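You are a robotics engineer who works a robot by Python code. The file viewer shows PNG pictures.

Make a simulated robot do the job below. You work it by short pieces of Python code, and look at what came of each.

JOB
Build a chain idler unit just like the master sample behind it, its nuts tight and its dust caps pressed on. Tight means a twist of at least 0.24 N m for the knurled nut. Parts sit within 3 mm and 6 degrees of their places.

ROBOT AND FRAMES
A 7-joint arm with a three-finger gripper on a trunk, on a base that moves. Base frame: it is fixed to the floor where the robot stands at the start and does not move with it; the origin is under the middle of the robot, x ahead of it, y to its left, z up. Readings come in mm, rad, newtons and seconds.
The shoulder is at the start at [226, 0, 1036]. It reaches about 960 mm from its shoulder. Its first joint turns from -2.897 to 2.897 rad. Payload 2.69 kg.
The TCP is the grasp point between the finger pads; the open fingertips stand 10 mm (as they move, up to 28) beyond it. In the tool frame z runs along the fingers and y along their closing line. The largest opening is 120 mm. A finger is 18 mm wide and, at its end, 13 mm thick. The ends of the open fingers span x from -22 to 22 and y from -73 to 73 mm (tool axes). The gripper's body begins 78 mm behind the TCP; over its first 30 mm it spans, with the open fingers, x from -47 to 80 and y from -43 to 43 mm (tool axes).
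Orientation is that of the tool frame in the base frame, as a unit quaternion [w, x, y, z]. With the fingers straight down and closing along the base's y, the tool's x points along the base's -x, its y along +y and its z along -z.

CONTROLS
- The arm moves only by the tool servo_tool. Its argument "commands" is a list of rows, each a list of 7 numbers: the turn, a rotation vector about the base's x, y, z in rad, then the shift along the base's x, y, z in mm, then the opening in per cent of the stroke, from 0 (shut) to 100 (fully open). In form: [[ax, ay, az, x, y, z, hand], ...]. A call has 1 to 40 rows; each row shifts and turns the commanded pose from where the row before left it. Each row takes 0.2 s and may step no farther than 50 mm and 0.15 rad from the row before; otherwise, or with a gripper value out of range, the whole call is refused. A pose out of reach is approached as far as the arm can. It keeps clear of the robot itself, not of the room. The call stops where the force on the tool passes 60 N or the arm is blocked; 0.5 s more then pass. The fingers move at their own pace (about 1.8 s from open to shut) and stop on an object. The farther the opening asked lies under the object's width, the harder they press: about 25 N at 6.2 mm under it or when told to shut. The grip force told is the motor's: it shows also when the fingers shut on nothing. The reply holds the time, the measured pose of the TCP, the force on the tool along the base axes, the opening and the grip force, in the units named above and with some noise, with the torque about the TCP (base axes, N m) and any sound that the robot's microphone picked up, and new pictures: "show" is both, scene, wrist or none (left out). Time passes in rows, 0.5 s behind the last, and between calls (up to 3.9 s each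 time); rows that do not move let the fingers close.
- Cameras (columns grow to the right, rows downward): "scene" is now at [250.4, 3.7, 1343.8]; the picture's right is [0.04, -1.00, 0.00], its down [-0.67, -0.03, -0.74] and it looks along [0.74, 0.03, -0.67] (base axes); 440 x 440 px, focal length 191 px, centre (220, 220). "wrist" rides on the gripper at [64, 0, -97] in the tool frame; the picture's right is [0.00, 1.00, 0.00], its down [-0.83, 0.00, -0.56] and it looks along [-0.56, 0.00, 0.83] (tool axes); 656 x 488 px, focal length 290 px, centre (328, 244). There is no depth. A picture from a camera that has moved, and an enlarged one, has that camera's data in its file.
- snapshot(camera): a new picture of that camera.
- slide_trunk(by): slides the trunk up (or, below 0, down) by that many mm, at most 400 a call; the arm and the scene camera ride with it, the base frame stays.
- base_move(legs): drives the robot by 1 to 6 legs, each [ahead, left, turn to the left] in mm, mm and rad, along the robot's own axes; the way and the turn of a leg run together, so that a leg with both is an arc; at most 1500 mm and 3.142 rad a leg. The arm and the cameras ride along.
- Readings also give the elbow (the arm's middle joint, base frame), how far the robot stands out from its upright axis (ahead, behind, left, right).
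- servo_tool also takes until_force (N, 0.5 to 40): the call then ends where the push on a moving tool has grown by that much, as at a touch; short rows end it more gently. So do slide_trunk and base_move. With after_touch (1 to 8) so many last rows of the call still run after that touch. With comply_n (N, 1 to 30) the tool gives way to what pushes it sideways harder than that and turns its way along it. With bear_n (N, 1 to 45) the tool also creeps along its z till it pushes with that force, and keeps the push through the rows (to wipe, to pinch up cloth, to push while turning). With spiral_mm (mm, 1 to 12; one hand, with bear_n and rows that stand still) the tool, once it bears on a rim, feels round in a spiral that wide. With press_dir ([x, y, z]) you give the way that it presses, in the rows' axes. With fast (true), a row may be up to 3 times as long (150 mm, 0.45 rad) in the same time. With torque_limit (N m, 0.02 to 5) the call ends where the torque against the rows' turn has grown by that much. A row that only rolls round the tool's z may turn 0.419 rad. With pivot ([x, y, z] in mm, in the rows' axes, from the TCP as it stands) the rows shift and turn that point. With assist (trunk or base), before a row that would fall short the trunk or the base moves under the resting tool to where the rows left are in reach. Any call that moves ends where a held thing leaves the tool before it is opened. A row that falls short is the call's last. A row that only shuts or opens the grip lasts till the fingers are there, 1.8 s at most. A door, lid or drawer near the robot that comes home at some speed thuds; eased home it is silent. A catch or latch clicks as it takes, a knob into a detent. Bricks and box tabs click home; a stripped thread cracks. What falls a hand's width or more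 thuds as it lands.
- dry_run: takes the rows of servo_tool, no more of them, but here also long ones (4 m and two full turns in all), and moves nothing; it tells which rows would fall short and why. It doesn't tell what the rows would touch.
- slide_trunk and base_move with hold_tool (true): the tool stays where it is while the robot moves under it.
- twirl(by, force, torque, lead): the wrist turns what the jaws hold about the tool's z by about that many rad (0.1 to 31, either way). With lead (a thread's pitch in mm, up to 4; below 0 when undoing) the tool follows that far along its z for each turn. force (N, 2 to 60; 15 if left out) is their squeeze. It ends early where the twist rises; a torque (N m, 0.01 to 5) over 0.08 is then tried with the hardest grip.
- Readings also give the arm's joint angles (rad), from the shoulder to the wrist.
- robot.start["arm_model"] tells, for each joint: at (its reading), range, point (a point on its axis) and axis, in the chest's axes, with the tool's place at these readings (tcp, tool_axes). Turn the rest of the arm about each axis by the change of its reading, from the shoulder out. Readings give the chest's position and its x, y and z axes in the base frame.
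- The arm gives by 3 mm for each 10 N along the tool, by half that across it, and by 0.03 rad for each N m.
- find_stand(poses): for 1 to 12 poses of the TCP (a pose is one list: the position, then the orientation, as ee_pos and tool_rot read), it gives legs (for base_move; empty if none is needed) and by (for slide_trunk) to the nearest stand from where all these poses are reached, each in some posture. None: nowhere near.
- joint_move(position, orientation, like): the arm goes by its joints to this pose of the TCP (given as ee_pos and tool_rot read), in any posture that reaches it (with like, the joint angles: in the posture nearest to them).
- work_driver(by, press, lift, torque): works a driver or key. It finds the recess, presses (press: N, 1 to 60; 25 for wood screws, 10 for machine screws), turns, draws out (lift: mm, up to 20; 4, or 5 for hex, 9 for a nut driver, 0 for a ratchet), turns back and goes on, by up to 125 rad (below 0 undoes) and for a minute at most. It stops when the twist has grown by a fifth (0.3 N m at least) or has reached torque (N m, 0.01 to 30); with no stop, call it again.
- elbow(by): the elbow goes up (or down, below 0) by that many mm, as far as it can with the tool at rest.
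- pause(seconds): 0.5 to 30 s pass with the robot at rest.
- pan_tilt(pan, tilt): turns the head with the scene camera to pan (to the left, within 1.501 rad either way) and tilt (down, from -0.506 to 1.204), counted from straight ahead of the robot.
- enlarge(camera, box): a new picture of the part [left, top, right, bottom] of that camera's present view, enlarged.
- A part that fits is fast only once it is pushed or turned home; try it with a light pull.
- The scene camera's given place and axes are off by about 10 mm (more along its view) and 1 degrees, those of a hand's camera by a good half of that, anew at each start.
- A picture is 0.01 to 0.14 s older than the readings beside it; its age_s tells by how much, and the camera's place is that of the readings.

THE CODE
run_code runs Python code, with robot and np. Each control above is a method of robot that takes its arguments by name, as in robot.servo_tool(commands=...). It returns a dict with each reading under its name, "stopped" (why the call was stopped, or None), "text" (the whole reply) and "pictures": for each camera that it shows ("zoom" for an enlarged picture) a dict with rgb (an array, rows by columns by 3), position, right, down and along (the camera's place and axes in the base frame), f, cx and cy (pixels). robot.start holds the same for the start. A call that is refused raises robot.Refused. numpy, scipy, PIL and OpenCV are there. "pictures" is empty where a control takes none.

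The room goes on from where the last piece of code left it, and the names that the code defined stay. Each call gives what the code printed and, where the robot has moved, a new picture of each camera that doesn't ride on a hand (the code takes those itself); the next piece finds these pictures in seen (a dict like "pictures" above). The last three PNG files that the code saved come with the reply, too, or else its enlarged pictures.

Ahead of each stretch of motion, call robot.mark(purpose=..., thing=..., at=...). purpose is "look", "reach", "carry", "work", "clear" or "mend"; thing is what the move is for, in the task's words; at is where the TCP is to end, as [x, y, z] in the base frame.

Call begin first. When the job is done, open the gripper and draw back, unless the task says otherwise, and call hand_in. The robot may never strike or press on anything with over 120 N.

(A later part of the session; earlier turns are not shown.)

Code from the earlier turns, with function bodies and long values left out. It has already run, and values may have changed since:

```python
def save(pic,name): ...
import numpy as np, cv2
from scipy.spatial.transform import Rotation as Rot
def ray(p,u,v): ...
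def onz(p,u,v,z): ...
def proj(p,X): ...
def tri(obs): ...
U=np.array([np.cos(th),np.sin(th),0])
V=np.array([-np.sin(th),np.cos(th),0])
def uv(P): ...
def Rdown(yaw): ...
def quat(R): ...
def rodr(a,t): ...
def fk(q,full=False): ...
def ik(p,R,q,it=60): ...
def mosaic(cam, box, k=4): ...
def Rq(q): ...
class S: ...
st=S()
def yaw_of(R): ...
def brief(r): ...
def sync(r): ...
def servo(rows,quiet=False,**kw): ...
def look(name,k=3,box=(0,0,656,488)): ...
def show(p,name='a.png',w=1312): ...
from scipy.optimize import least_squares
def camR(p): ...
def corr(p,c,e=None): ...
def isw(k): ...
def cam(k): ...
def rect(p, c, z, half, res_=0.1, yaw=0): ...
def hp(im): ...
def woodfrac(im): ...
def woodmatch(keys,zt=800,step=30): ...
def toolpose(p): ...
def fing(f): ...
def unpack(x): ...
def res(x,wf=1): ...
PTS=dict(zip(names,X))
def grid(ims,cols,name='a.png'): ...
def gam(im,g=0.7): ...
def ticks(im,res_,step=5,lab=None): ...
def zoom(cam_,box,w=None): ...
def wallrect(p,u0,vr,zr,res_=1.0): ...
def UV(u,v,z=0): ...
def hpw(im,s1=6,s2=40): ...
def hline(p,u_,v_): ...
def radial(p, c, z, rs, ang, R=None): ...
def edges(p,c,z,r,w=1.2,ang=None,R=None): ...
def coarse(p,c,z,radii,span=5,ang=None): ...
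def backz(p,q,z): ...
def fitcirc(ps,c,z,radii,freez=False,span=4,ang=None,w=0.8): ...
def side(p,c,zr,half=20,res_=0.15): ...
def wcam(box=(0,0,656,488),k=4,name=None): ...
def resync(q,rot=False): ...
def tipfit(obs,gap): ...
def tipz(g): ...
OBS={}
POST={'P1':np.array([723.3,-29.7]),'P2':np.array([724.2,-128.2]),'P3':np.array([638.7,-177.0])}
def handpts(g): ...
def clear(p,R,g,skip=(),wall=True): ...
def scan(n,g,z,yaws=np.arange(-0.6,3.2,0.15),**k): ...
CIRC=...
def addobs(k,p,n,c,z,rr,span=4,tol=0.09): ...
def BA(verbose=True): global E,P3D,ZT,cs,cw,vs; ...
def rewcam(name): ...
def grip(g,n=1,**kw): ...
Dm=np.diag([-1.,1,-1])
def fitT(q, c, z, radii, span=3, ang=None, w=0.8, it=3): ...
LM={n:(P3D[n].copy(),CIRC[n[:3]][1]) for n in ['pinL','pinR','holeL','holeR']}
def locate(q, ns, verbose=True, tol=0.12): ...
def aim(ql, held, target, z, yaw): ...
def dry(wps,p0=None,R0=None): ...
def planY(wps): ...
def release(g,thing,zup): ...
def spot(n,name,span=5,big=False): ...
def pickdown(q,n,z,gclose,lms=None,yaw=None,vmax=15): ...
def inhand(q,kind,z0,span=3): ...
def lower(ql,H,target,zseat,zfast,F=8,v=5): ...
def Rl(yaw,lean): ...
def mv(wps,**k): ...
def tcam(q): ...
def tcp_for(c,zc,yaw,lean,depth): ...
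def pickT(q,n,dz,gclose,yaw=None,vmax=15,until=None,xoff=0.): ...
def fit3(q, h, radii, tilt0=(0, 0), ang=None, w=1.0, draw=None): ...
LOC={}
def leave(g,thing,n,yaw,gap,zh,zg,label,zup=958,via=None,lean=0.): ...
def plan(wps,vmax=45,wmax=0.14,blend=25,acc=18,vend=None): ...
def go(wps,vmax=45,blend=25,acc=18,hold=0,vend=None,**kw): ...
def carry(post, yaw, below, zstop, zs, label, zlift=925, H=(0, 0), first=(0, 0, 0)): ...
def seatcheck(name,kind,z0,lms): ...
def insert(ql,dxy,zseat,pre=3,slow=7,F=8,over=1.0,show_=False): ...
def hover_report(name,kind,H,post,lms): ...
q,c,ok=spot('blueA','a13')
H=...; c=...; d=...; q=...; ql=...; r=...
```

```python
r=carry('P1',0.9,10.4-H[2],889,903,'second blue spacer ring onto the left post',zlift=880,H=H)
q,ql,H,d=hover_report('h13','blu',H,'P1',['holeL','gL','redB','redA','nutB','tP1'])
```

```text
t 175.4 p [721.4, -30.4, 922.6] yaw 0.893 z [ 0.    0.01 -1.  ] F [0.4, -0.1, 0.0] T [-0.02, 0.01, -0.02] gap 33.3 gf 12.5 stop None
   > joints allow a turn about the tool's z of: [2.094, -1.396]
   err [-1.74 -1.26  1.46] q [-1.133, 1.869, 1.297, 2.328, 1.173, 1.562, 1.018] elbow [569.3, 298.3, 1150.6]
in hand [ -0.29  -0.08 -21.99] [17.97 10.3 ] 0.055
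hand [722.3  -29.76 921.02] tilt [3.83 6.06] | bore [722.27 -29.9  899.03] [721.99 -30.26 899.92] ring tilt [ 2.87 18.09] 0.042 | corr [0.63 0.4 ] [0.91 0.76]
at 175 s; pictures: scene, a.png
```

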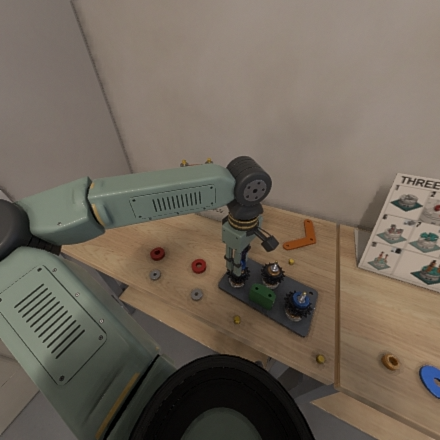

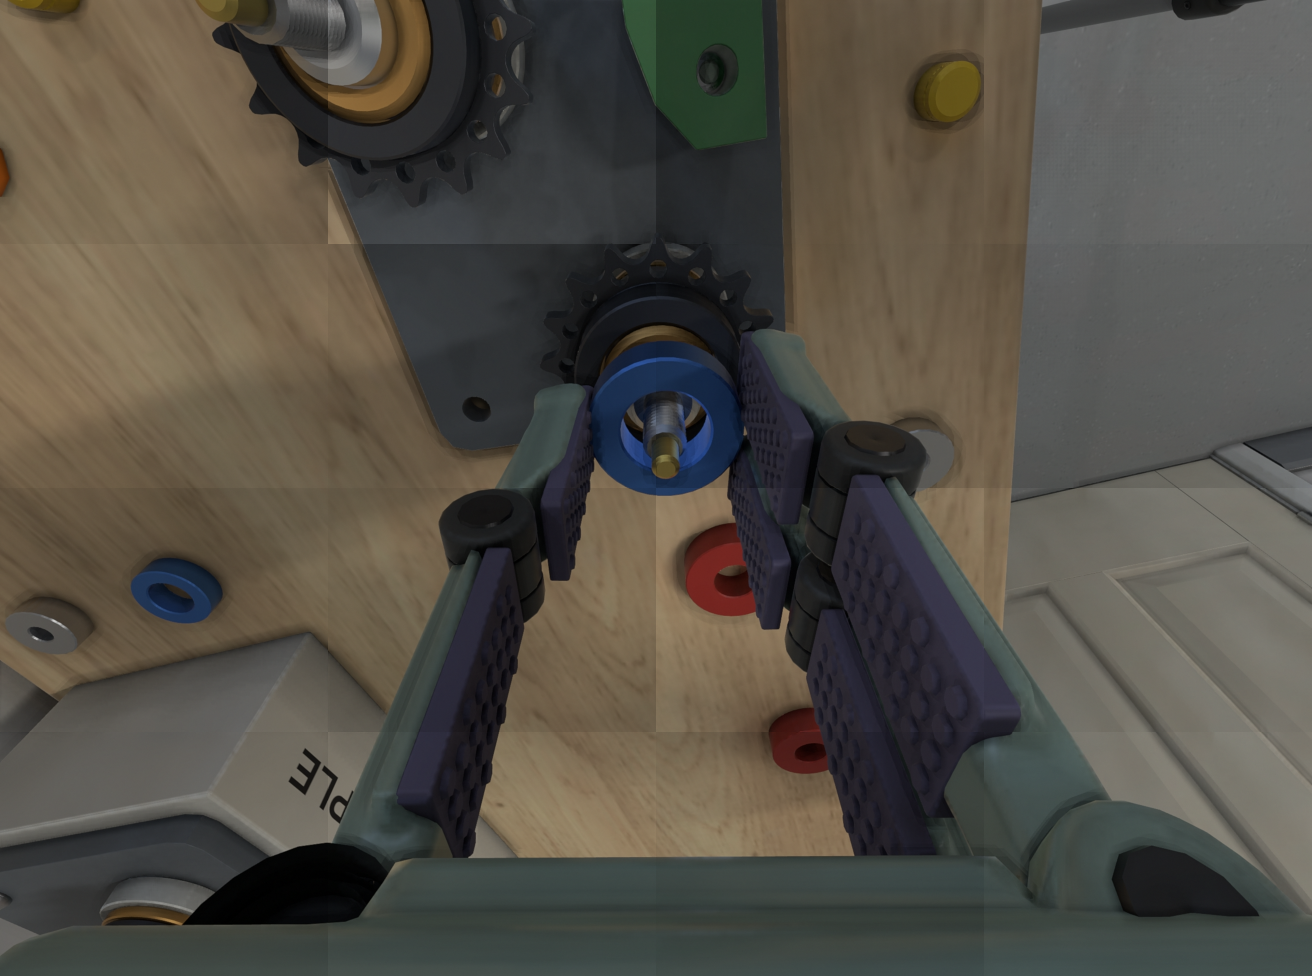

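```python
r=insert(ql,(0.6,0.45),882.6+21.8,pre=4,slow=7)
q=seatcheck('s13','blu',-21.8,['holeL','gL','redB','redA','tP1'])
c_,r_,e=fitcirc([ql],OBS['blueC'][:2],*CIRC['blu']);print(c_,r_,e)
c_,r_,e=fitcirc([ql],OBS['nutC'][:2],*CIRC['nut']);print(c_,r_,e);OBS['nutC']=(c_[0],c_[1],16,809.3)
for n in ['blueC','nutC']:
    print([(round(float(y),2),*min(clear(np.array([*OBS[n][:2],z]),Rdown(y),48,(n,)) for z in (827.6,850,880))) for y in np.arange(0.9,1.6,0.1)])
```

```text
t 177.1 p [723.7, -29.2, 905.2] yaw 0.893 z [ 0.    0.01 -1.  ] F [0.7, -0.5, 0.6] T [0.01, -0.03, 0.03] gap 33.3 gf 12.1 stop None
   > joints allow a turn about the tool's z of: [2.094, -1.745]
in hand [ -0.35  -0.03 -21.92] [17.97 10.26] 0.052
hand [723.3  -28.71 905.02] part top [723.17 -28.84 883.09]
[1000.52  -68.12  807.8 ] [18.03 10.16] 0.07702223254036689
[1076.2   -97.27  808.65] [16.09  5.09] 0.15663949614655204
[(0.9, 5.6, 'box1'), (1.0, 6.6, 'box1'), (1.1, 9.3, 'box1'), (1.2, 10.9, 'box1'), (1.3, 7.8, 'box1'), (1.4, 5.9, 'box1'), (1.5, 5.6, 'box1')]
[(0.9, 5.6, 'box1'), (1.0, 5.7, 'box1'), (1.1, 7.2, 'box1'), (1.2, 9.2, 'box1'), (1.3, 7.4, 'box1'), (1.4, 5.9, 'box1'), (1.5, 5.6, 'box1')]
at 177 s; pictures: scene, a.png
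```

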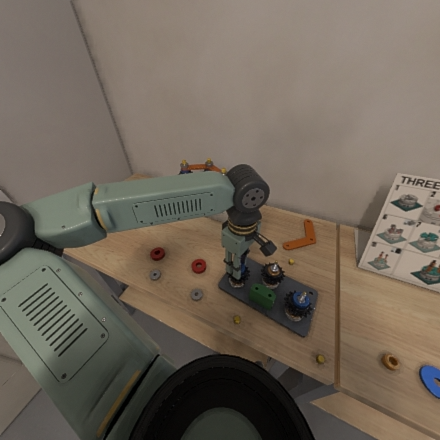

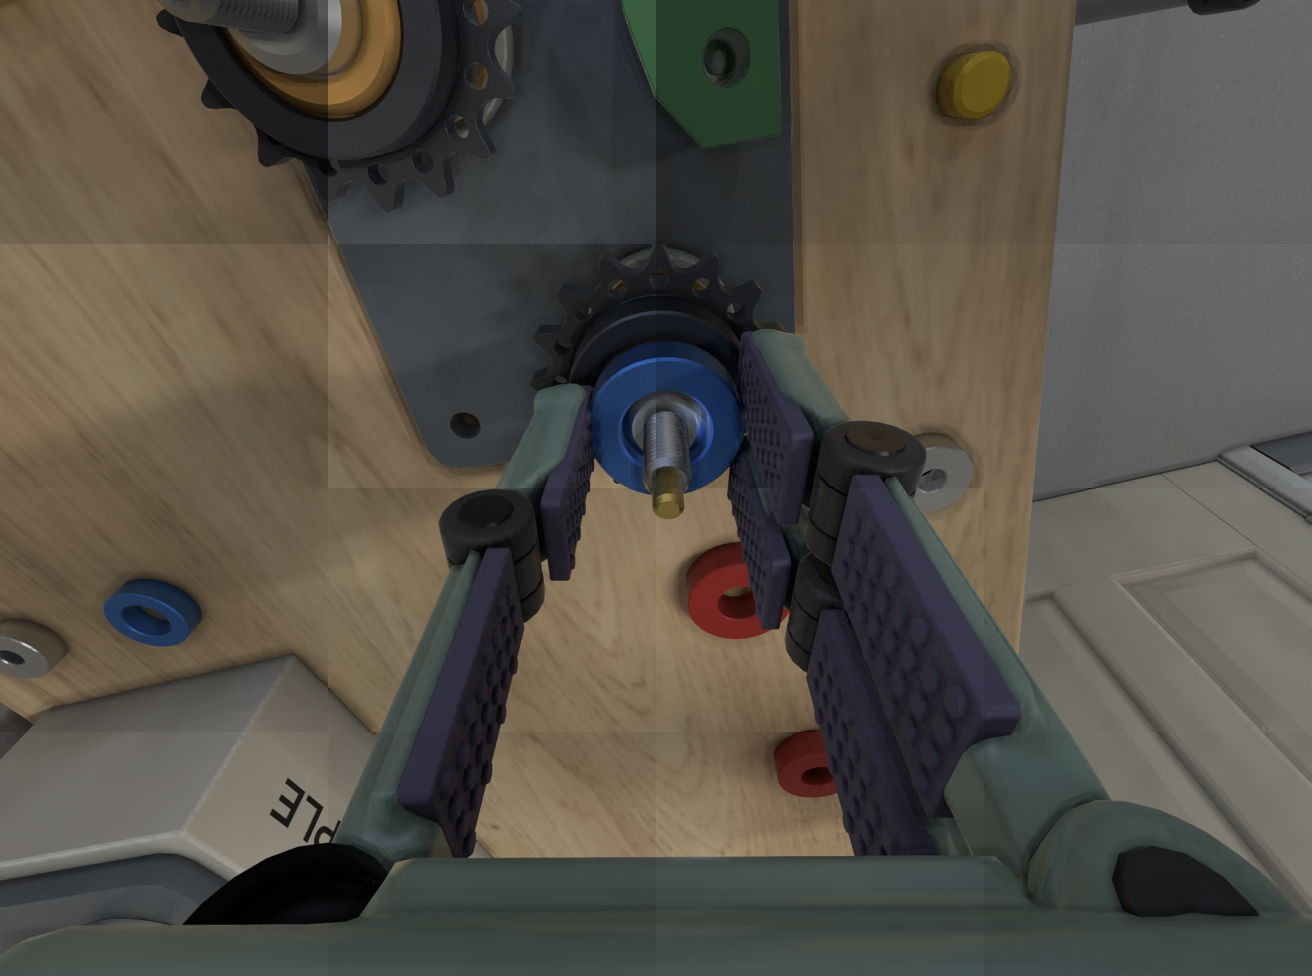

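```python
cC=np.array(OBS['blueC'][:2])
release(48,'second blue ring on the left post',960);x_,y_=st.p[:2]
robot.mark(purpose='reach',thing='third blue spacer ring',at=[float(cC[0]),float(cC[1]),827.6])
r=mv([([x_,y_,958],None,48),([*(cC-25*V[:2]-15*U[:2]),915],1.18,48),([*(cC-8*V[:2]),850],1.18,48)],blend=28)
q,c,ok=spot('blueC','a14');show(q)
z=zoom('scene',(205,150,285,240));save(z,'b.png')
```

```text
t 180.4 p [996.9, -75.0, 850.1] yaw 1.169 z [-0.  0. -1.] F [0.7, 0.5, 0.1] T [0.0, -0.02, -0.01] gap 47.8 gf 0.1 stop None
   > joints allow a turn about the tool's z of: [1.745, -4.363]
   err [-0.64  1.09  0.1 ] q [-0.536, 1.749, 1.662, 1.337, 1.377, 1.531, 1.187] elbow [717.5, 152.9, 1095.8]
spot blueC [1000.14  -67.35  807.8 ] [17.9  10.22] 0.03 moved [-0.46  1.35] rel [  2.72   6.42 -40.94] tilt [-3.09  3.71] OK
at 180 s; pictures: scene, a.png, b.png
```

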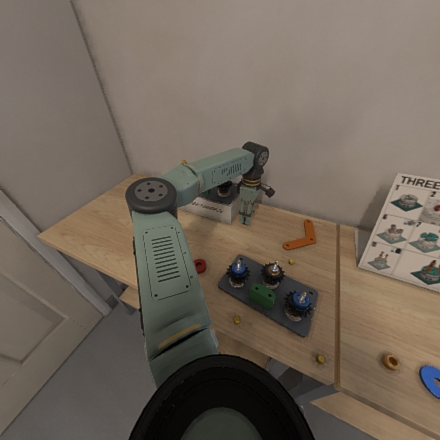

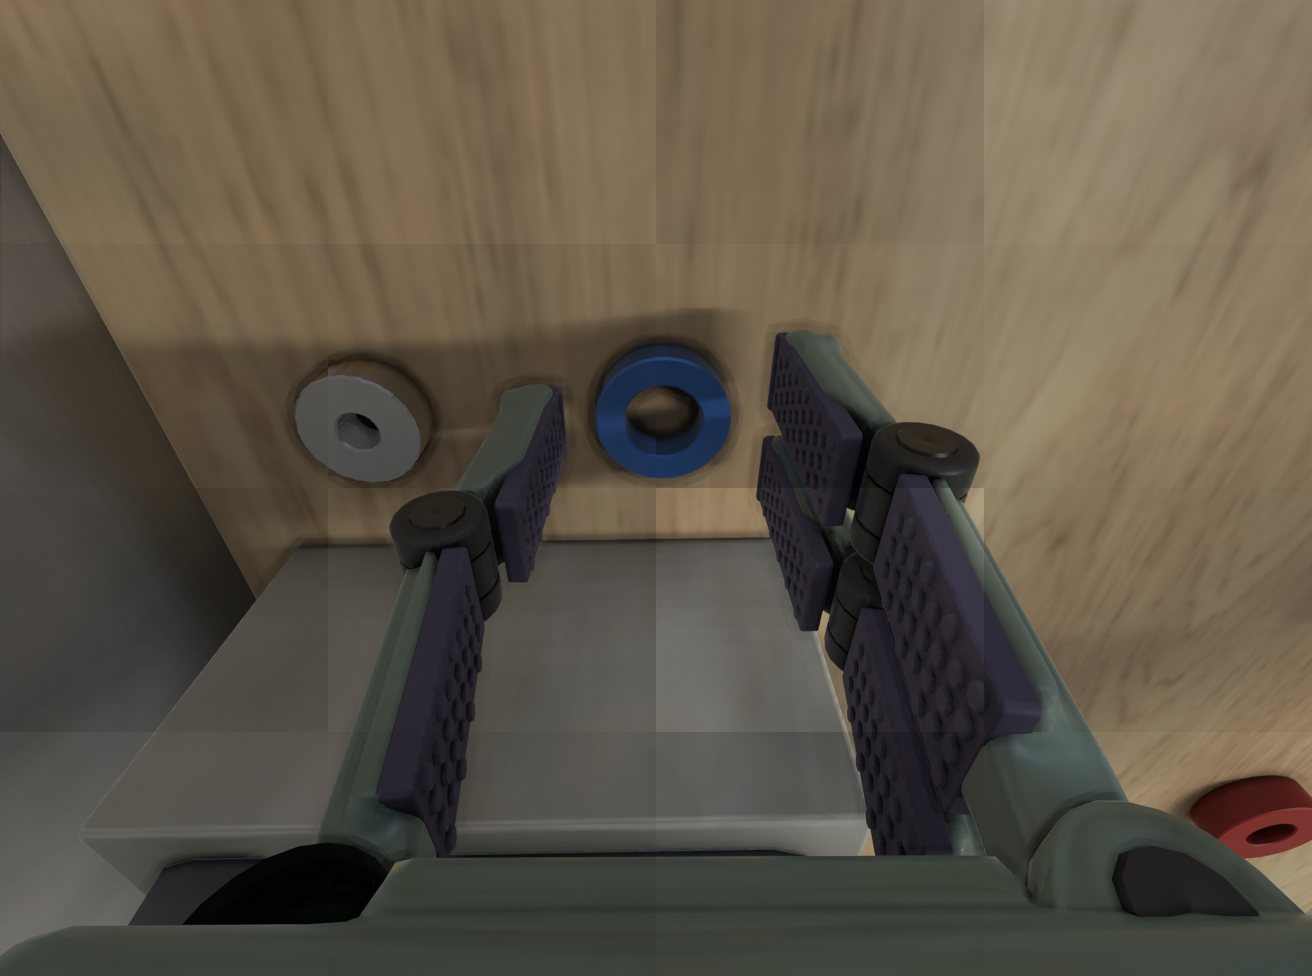

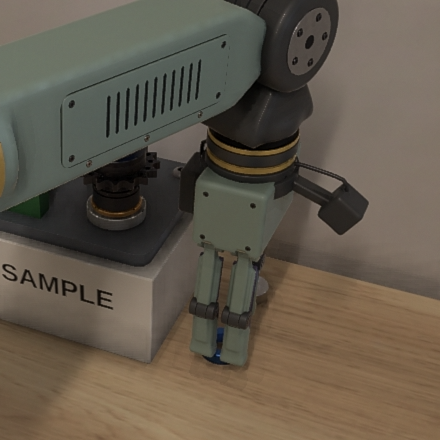

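```python
c_,r_,e=fitcirc([q],OBS['nutC'][:2],*CIRC['nut']);print('nutC',c_,r_,e)
c,r=pickT(q,'blueC',19.8,29.5,vmax=5,until=6)
if not r['stopped']:
    q=wcam(box=(164,122,492,366),name='g14');H=inhand(q,'blu',-20)
    if 32<r['finger_gap']<37 and np.linalg.norm(H-[0,0,-20.3])<3:
        r=carry('P2',1.7,10.4-H[2],889,903,'third blue spacer ring onto the middle post',zlift=885,H=H,first=-14*V-5*U)
        q,ql,H,d=hover_report('h14','blu',H,'P2',['holeL','holeR','gL','gR','redB','tP1','tP2','tP3'])
```

```text
nutC [1075.15  -96.2   808.65] [15.9   5.36] 0.060515025873920436
hand [997.16 -73.78 849.33] z by size 849.42 part [999.98 -67.08 807.8 ] rel [  2.82   6.7  -41.53] 0.05
t 181.7 p [1001.3, -68.3, 829.4] yaw 1.179 z [-0.  0. -1.] F [0.2, 0.4, -0.2] T [-0.03, 0.01, 0.0] gap 47.8 gf 0.0 stop None
   > joints allow a turn about the tool's z of: [1.745, -4.363]
   err [ 1.32 -1.22  1.8 ] q [-0.541, 1.723, 1.682, 1.333, 1.398, 1.503, 1.189] elbow [717.4, 154.1, 1085.6]
t 183.1 p [999.7, -69.9, 829.2] yaw 1.179 z [ 0.  0. -1.] F [-0.5, 0.2, 0.3] T [0.0, 0.02, -0.03] gap 34.3 gf 14.0 stop None
   > mean force: [-0.16, 0.12, 0.2]
   > joints allow a turn about the tool's z of: [1.745, -4.363]
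in hand [  1.17   0.75 -21.71] [17.97 10.24] 0.035
t 186.6 p [724.8, -131.6, 925.3] yaw 1.700 z [ 0.  0. -1.] F [0.6, -1.6, 0.5] T [0.04, -0.01, -0.02] gap 34.3 gf 14.7 stop None
   > joints allow a turn about the tool's z of: [3.142, -2.967]
   err [-0.09 -2.53  4.19] q [-0.794, 1.845, 1.323, 2.244, 1.206, 1.587, -0.042] elbow [661.8, 225.6, 1140.3]
in hand [  1.24   0.78 -21.98] [17.97 10.33] 0.078
hand [ 726.39 -131.3   923.44] tilt [2.87 0.44] | bore [ 725.51 -130.16  901.45] [ 725.62 -130.6   902.31] ring tilt [ 8.64 15.13] 0.052 | corr [-1.52  2.16] [-1.63  2.61]
at 187 s; pictures: scene, a.png
```

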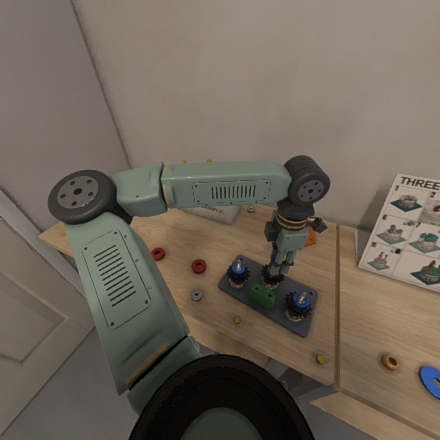

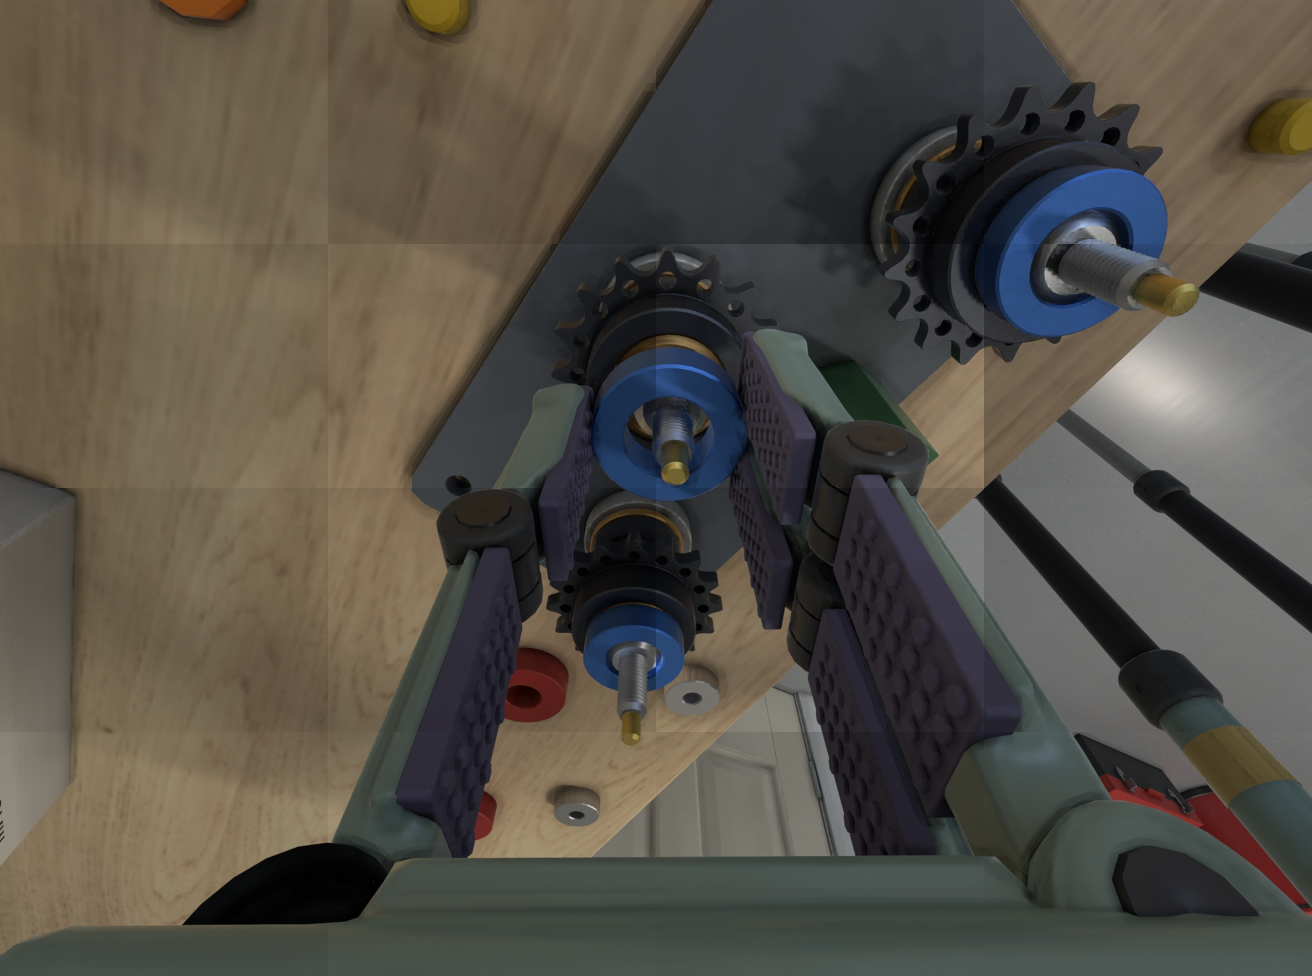

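```python
r=insert(ql,(-1.5,2.25),882.6+21.8,pre=7,slow=7)
q=seatcheck('s14','blu',-21.8,['holeL','redB','tP1','tP2','tP3'])
ps=[rewcam('a8'),LOC['h5'],locate(rewcam('h9'),['holeR','P2','gL','gR'],verbose=False)]
cL=np.array([925,-275]);grid([ticks(gam(rect(p,cL,805.2,110,0.34)),0.34,step=10) for p in ps[:2]],2,'b.png')
h7=locate(rewcam('h7'),['holeR','holeL','P3','gL','gR','P1'],verbose=False)
for n in ['LA','LM','LB']: print(n,*fitcirc([cam('v1'),cam('v2'),h7],PTS[n],805.1,(5.6,),False,span=3))
```

```text
t 188.3 p [723.9, -129.1, 905.8] yaw 1.700 z [ 0. -0. -1.] F [0.7, -0.2, 2.2] T [-0.02, -0.06, -0.02] gap 34.3 gf 15.0 stop None
   > joints allow a turn about the tool's z of: [3.142, -2.967]
in hand [  1.08   0.74 -21.74] [17.97 10.27] 0.086
hand [ 724.62 -128.95  904.13] part top [ 723.83 -127.96  882.38]
LA [ 871.   -211.27  805.1 ] [5.62] 0.08069654969973161
LM [ 903.16 -304.38  805.1 ] [5.59] 0.13744043373416037
LB [1000.19 -321.51  805.1 ] [5.56] 0.13900748112747952
at 188 s; pictures: scene, a.png, b.png
```

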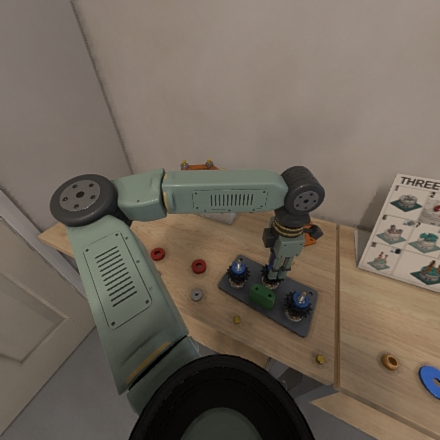

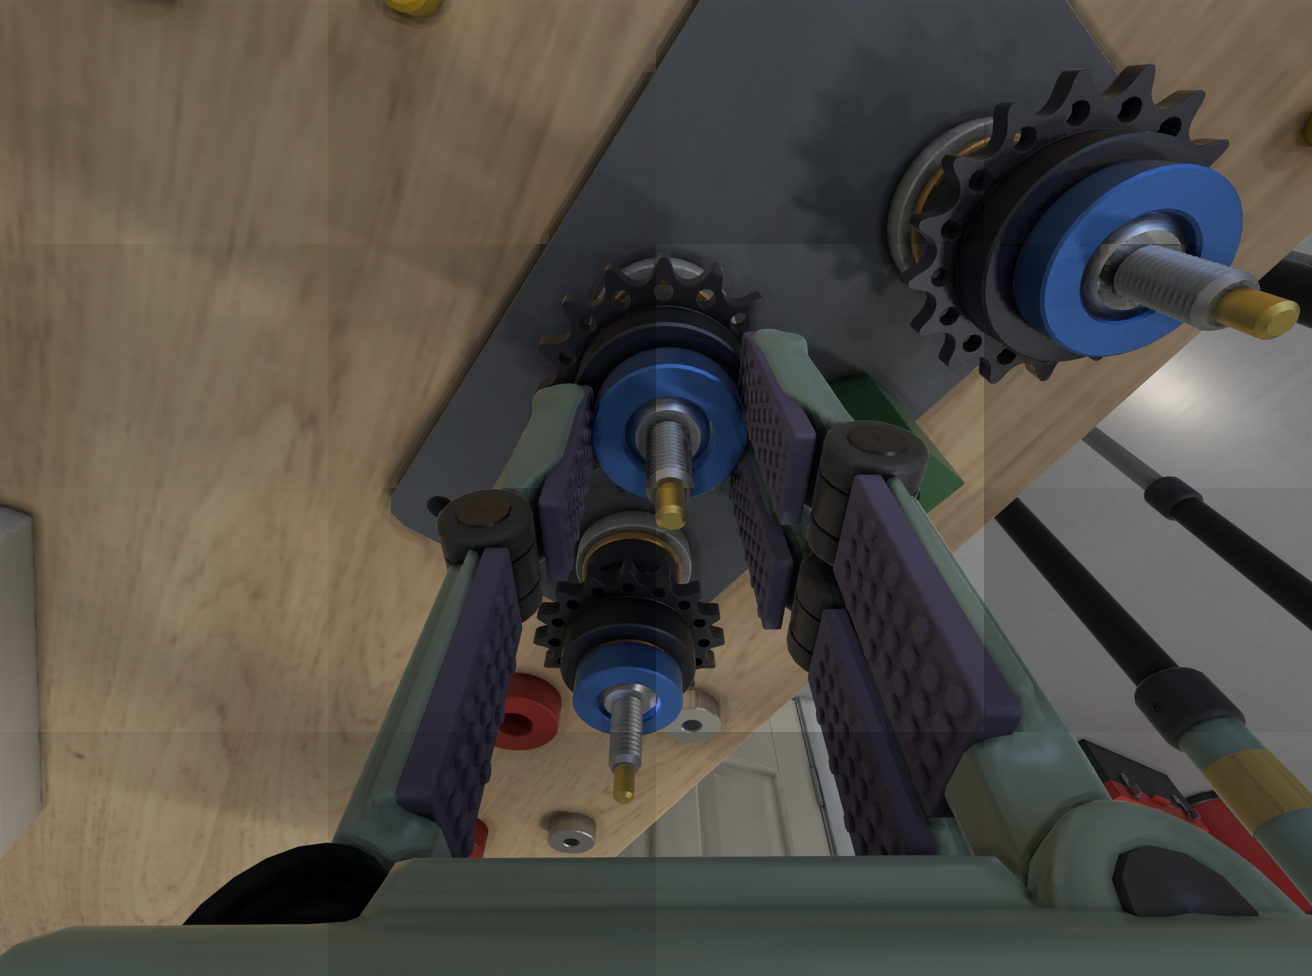

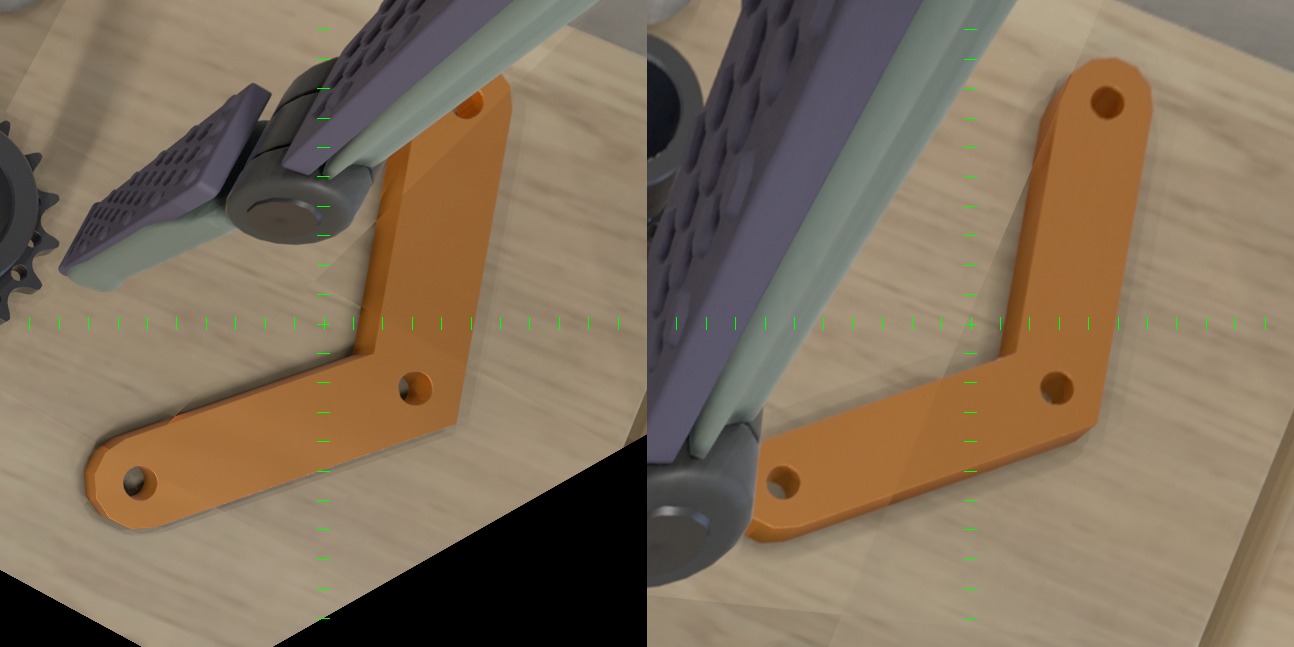

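```python
LA,LMid,LB=np.array([871.0,-211.3]),np.array([903.15,-304.4]),np.array([1000.2,-321.5])
inw=(LA+LB)/2-LMid;print(np.linalg.norm(inw),np.linalg.norm(LA-LB));inw/=np.linalg.norm(inw)
yL=float(np.arctan2(-inw[1],-inw[0])-np.pi/2+2*np.pi);GL=LMid+3.8*inw;print(yL,GL)
pin_=(POST['P1']+POST['P3'])/2-POST['P2'];print(np.linalg.norm(pin_),np.linalg.norm(POST['P1']-POST['P3']));pin_/=np.linalg.norm(pin_)
yP=float(np.arctan2(-pin_[1],-pin_[0])-np.pi/2+2*np.pi);print(yP)
OBS['link']=(GL[0],GL[1],1,805)
r=leave(50,'third blue ring on the middle post','link',yL,54,848,827,'orange link',zup=960)
q=wcam(name='a15');show(q)
for n,c_ in [('LA',LA),('LM',LMid),('LB',LB)]: print(n,proj(q,np.r_[c_,805.1])/2)
print(q['tp'],yaw_of(q['tR']),fitcirc([q],LMid,805.1,(5.6,)))
```

```text
49.97001600960323 169.81366258343292
2.4348113978187724 [ 905.62 -301.51]
49.85512089533241 169.83675899190945
4.192042106174154
t 191.7 p [905.4, -301.8, 847.2] yaw 2.437 z [ 0.    0.01 -1.  ] F [0.9, -0.9, -0.6] T [-0.01, 0.02, 0.01] gap 53.7 gf 0.0 stop None
   > joints allow a turn about the tool's z of: [3.491, -2.618]
   err [-0.22 -0.29 -0.8 ] q [-0.152, 1.799, 1.717, 1.405, 1.321, 1.473, -0.511] elbow [745.0, 24.2, 1113.0]
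LA [524.87 626.94]
LM [679.37 397.74]
LB [406.73 -48.35]
[ 905.54 -301.52  845.74] 2.438739068666786 (array([ 903.12, -305.04,  805.1 ]), array([5.81]), 0.047414194344355565)
at 192 s; pictures: scene, a.png
```

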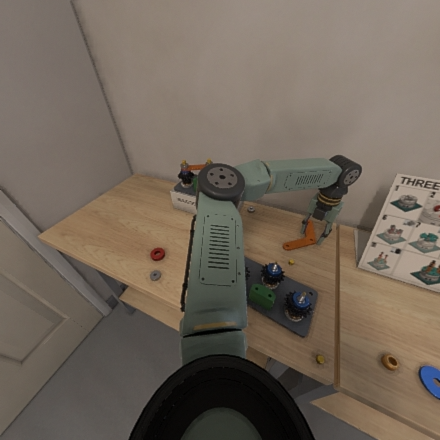

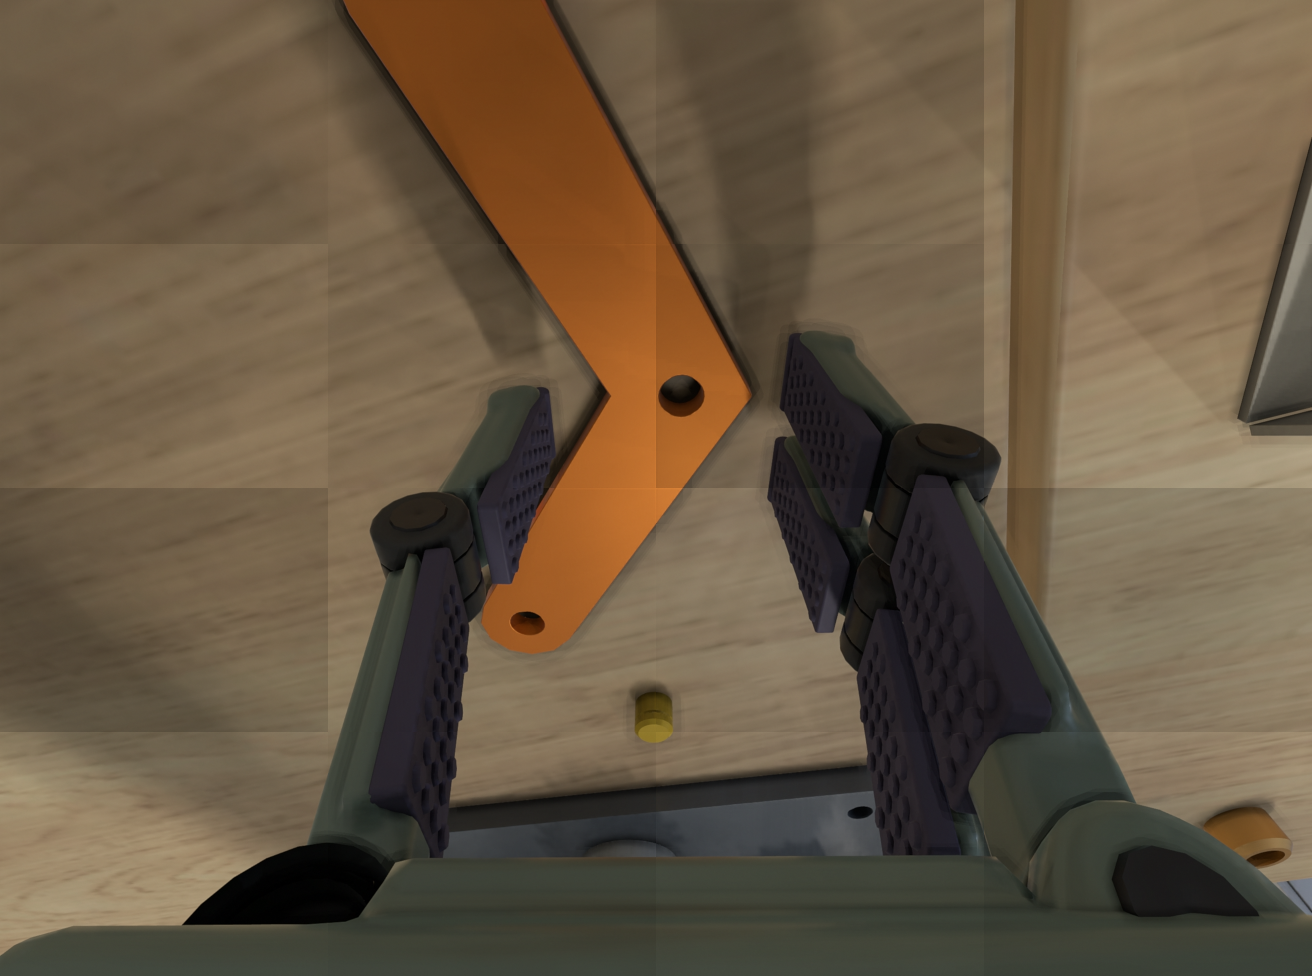

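```python
ha=np.arctan2(84.9,49.9)
def linkmodel():
    # link frame: origin at the middle hole's top, y toward the knee's outside, x toward the far hole
    P=[];N=[]
    for sx in (1,-1):
        d=np.array([sx*np.sin(ha),-np.cos(ha)]);n=np.array([sx*np.cos(ha),np.sin(ha)])
        for s_ in np.arange(-4,92,2.): P.append(d*s_+16*n);N.append(n)
        for s_ in np.arange(14,92,2.): P.append(d*s_-16*n);N.append(-n)
    for c_ in ((0,0),(84.9,-49.9),(-84.9,-49.9)):
        for a in np.linspace(0,2*np.pi,40,endpoint=False): n=np.array([np.cos(a),np.sin(a)]);P.append(np.array(c_)+5.78*n);N.append(n)
    P=np.array(P);N=np.array(N);return np.c_[P,0*P[:,0]],np.c_[N,0*P[:,0]]
LP,LN=linkmodel()
def fitlink(q,x,draw=None,free=True):
    t=tcam(q);x=np.array(x,float);Hh,Ww=q['rgb'].shape[:2]
    for w in (3,1.5,0.8,0.5):
        R=Rot.from_rotvec(x[3:]).as_matrix();rs=np.arange(-w-0.5,w+0.5,0.05)
        P=(LP[:,None]+LN[:,None]*rs[None,:,None])@R.T+x[:3];u_=proj(t,P)
        I=cv2.remap(q['rgb'],(u_[...,0]-.5).astype(np.float32),(u_[...,1]-.5).astype(np.float32),cv2.INTER_LINEAR).astype(np.float32)
        org=((I[...,0]>1.45*I[...,1])&(I[...,1]>1.35*I[...,2])).mean(1)
        I=cv2.GaussianBlur(np.sqrt(I+4),(0,0),sigmaX=3,sigmaY=0.01);g=np.linalg.norm(np.gradient(I,axis=1),axis=2)[:,10:-10];j=g.argmax(1)
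        ok=(j>0)&(j<g.shape[1]-1)&(org>0.25)&(u_[:,0,0]>5)&(u_[:,0,0]<Ww-5)&(u_[:,0,1]>12)&(u_[:,0,1]<Hh-5)&(g.max(1)>0.03)
        e=u_[np.arange(len(j)),j+10][ok];d=t['along']+t['right']*((e[:,:1]-t['cx'])/t['f'])+t['down']*((e[:,1:]-t['cy'])/t['f'])
        def f(x):
            R=Rot.from_rotvec(x[3:]).as_matrix();n=R[:,2];X=t['position']+d*(((x[:3]-t['position'])@n)/(d@n))[:,None]
            return np.r_[(((X-x[:3])@R-LP[ok])*LN[ok]).sum(1),x[3:5]*(3 if free else 100)]
        s=least_squares(f,x,loss='cauchy',f_scale=0.15,x_scale=[1,1,1,.02,.02,.02]);x=s.x
    if draw:
        im=gam(q['rgb']).copy()
        for u1,o in zip(proj(t,LP@Rot.from_rotvec(x[3:]).as_matrix().T+x[:3]),ok): cv2.circle(im,(int(u1[0]),int(u1[1])),2,(0,0,255) if o else (255,255,255),-1)
        show(im[:1500,500:1900],draw,1000)
    print('link',x[:3],x[3:]*1000,'n',ok.sum(),'res',np.median(np.abs(s.fun)).round(3));return x
xl=fitlink(q,[-0.4,4.2,-41,0,0,0],'b.png',free=False)
```

```text
link [  0.4    4.83 -43.22] [-38.29  17.67  -8.36] n 221 res 0.052
at 192 s; pictures: b.png
```

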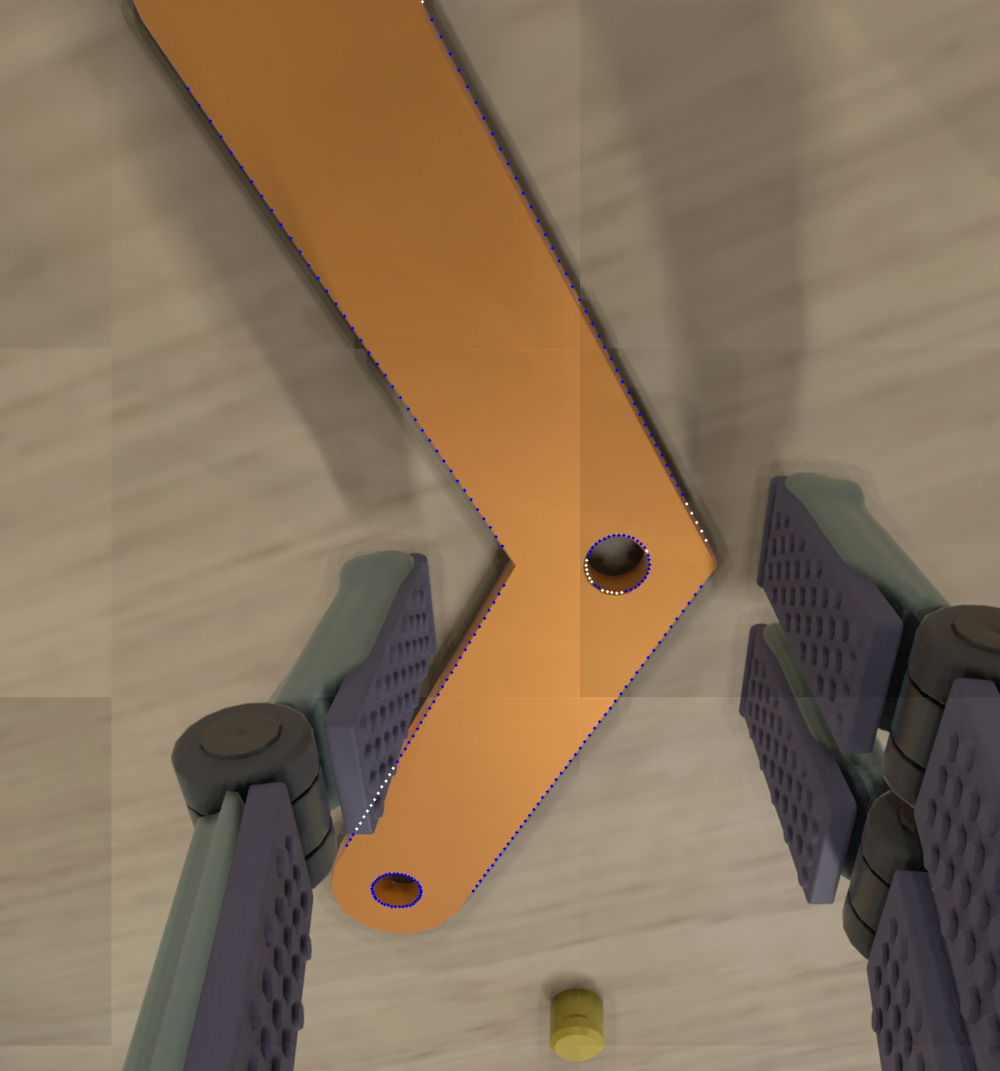

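```python
def linkmodel(w=16,rh=5.78):
    P=[];N=[]
    for sx in (1,-1):
        d=np.array([sx*np.sin(ha),-np.cos(ha),0]);n=np.array([sx*np.cos(ha),np.sin(ha),0])
        for s_ in np.arange(-4,92,2.): P.append(d*s_+w*n+[0,0,-7.8 if sx<0 else 0]);N.append(n)
        for s_ in np.arange(14,92,2.): P.append(d*s_-w*n);N.append(-n)
    for c_ in ((0,0,0),(84.9,-49.9,0),(-84.9,-49.9,0)):
        for a in np.linspace(0,2*np.pi,40,endpoint=False): n=np.array([np.cos(a),np.sin(a),0]);P.append(np.array(c_)+rh*n);N.append(n)
    return np.array(P),np.array(N)
def fitlink(q,x,draw=None,tw=3,dims=False):
    t=tcam(q);x=np.r_[x[:6],0,0];Hh,Ww=q['rgb'].shape[:2];ish=np.arange(len(LP))>=len(LP)-120
    for w in (2.5,1.2,0.6,0.45):
        R=Rot.from_rotvec(x[3:6]).as_matrix();rs=np.arange(-w-0.5,w+0.5,0.05);LP2=LP+LN*np.where(ish,x[7],x[6])[:,None]
        P=(LP2[:,None]+LN[:,None]*rs[None,:,None])@R.T+x[:3];u_=proj(t,P)
        I=cv2.remap(q['rgb'],(u_[...,0]-.5).astype(np.float32),(u_[...,1]-.5).astype(np.float32),cv2.INTER_LINEAR).astype(np.float32)
        org=((I[...,0]>1.45*I[...,1])&(I[...,1]>1.35*I[...,2])).mean(1)
        I=cv2.GaussianBlur(np.sqrt(I+4),(0,0),sigmaX=3,sigmaY=0.01);g=np.linalg.norm(np.gradient(I,axis=1),axis=2)[:,10:-10];j=g.argmax(1)
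        ok=(j>0)&(j<g.shape[1]-1)&(org>0.25)&(u_[:,0,0]>5)&(u_[:,0,0]<Ww-5)&(u_[:,0,1]>12)&(u_[:,0,1]<Hh-5)&(g.max(1)>0.03)
        e=u_[np.arange(len(j)),j+10][ok];d=t['along']+t['right']*((e[:,:1]-t['cx'])/t['f'])+t['down']*((e[:,1:]-t['cy'])/t['f'])
        def f(x):
            R=Rot.from_rotvec(x[3:6]).as_matrix();n=R[:,2];X=t['position']+d*(((x[:3]-t['position'])@n+LP[ok,2])/(d@n))[:,None]
            return (((X-x[:3])@R-LP[ok])*LN[ok]).sum(1)-np.where(ish[ok],x[7],x[6])
        def ft(x):
            r_=f(x);return np.r_[0.15*np.sign(r_)*np.sqrt(np.log1p((r_/0.15)**2)),x[3:5]*tw,x[6:]*(0.01 if dims else 100)]
        s=least_squares(ft,x,x_scale=[1,1,1,.02,.02,.02,.3,.3]);x=s.x
    if draw:
        im=gam(q['rgb']).copy()
        for u1,o in zip(proj(t,LP2@Rot.from_rotvec(x[3:6]).as_matrix().T+x[:3]),ok): cv2.circle(im,(int(u1[0]),int(u1[1])),2,(0,0,255) if o else (255,255,255),-1)
        show(im[:1500,500:1900],draw,1000)
    print('link',x[:3],x[3:6]*1000,'dims',x[6:],'n',ok.sum(),'res',np.median(np.abs(f(x))).round(3));return x[:6]
LP,LN=linkmodel()
print(Dm@q['tR'].T@[0,0,1.]*1000)
xl=fitlink(q,[0.,4.6,-42,0,0,-0.005],None,tw=300,dims=True)
xl2=fitlink(q,xl,None,tw=3,dims=True)
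```

```text
[  2.18  -3.7  999.99]
link [  0.56   4.52 -43.02] [ 0.02  0.63 -5.95] dims [-0.17  0.05] n 225 res 0.087
link [ -0.39   4.5  -41.05] [ 1.08 14.32 -3.06] dims [-0.34  0.03] n 236 res 0.05
at 192 s; pictures: none, as the robot has not moved
```

```python
a_=fitcirc([q],LMid,805.1,(5.78,));b_=fitcirc([q],LA,805.1,(5.78,));print(a_,b_,np.linalg.norm(a_[0]-b_[0]))
print(fitcirc([q],LM['holeR'][0],809.3,(5.5,)),LM['holeR'],fitcirc([q],(801.7,-209),811.5,(6.7,)))
grid([ticks(gam(rect(q,c_[0],805.1,20,0.1)),0.1) for c_ in (a_,b_)]+[ticks(gam(rect(rewcam('a8'),LA,805.1,20,0.1)),0.1)],3)
print(fitcirc([rewcam('a8')],LMid,805.1,(5.78,)),fitcirc([rewcam('a8')],LA,805.1,(5.78,)))
```

```text
(array([ 903.12, -305.04,  805.1 ]), array([5.81]), 0.055404435667678165) (array([ 871.53, -213.23,  805.1 ]), array([5.68]), 0.05280747772491701) 97.09317121596487
(array([ 696.41, -240.44,  809.3 ]), array([5.28]), 0.10244731072878555) (array([ 691.97, -238.41,  809.38]), (5.45,)) (array([ 803.05, -211.49,  811.5 ]), array([6.35]), 0.1406804218773634)
(array([ 902.87, -306.34,  805.1 ]), array([5.75]), 0.05934747695521736) (array([ 870.67, -212.76,  805.1 ]), array([5.82]), 0.06483900085387972)
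at 192 s; pictures: a.png
```

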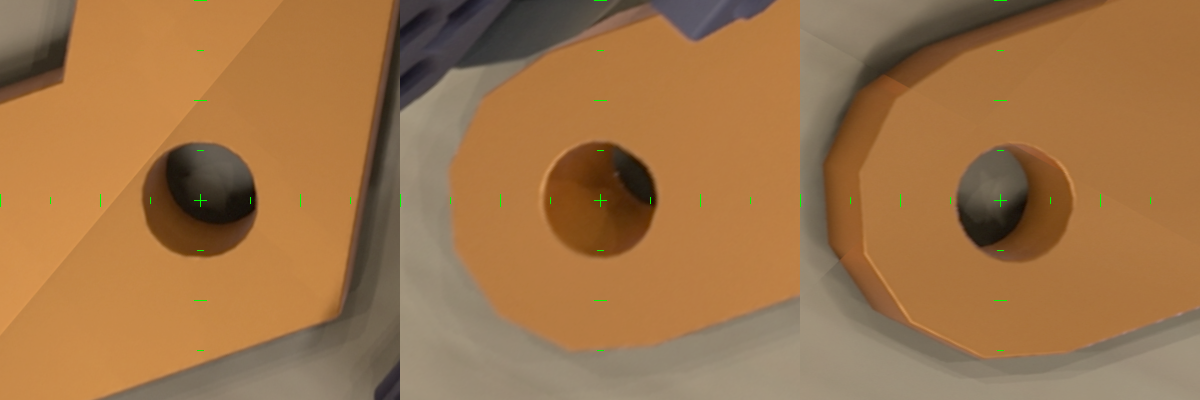

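```python
LP,LN=linkmodel(15.85,5.8)
st.p=np.array([905.5,-301.3,847.8]);st.R=q['tR'].copy();yL=yaw_of(q['tR'])-0.005
T=st.p+Rot.from_euler('z',yL).apply([0.35,0.7,0])+[0,0,-21.2]
r=mv([(T,yL,None)],vmax=5,acc=10,until_force=6)
if not r['stopped']:
    r=grip(28)
    q=wcam(name='g15');show(q);xl=fitlink(q,[0,3.8,-21.6,0,0,0],'b.png',tw=300);OBS.pop('link')
```

```text
t 193.1 p [904.5, -303.2, 827.2] yaw 2.427 z [ 0. -0. -1.] F [0.2, -1.2, 1.2] T [0.04, -0.02, 0.02] gap 53.7 gf 0.3 stop None
   > joints allow a turn about the tool's z of: [3.491, -2.618]
   err [-0.28 -1.6   0.6 ] q [-0.155, 1.772, 1.737, 1.417, 1.346, 1.438, -0.511] elbow [750.8, 24.7, 1099.5]
t 193.8 p [905.4, -302.4, 827.6] yaw 2.427 z [-0. -0. -1.] F [0.3, 1.5, 3.1] T [0.05, -0.08, 0.05] gap 40.2 gf 24.7 stop None
   > mean force: [0.06, 0.28, 2.02]
   > joints allow a turn about the tool's z of: [3.491, -2.618]
link [  0.47   3.71 -22.27] [-0.23 -0.   -0.86] dims [-0.  0.] n 211 res 0.055
at 194 s; pictures: scene, a.png, b.png
```

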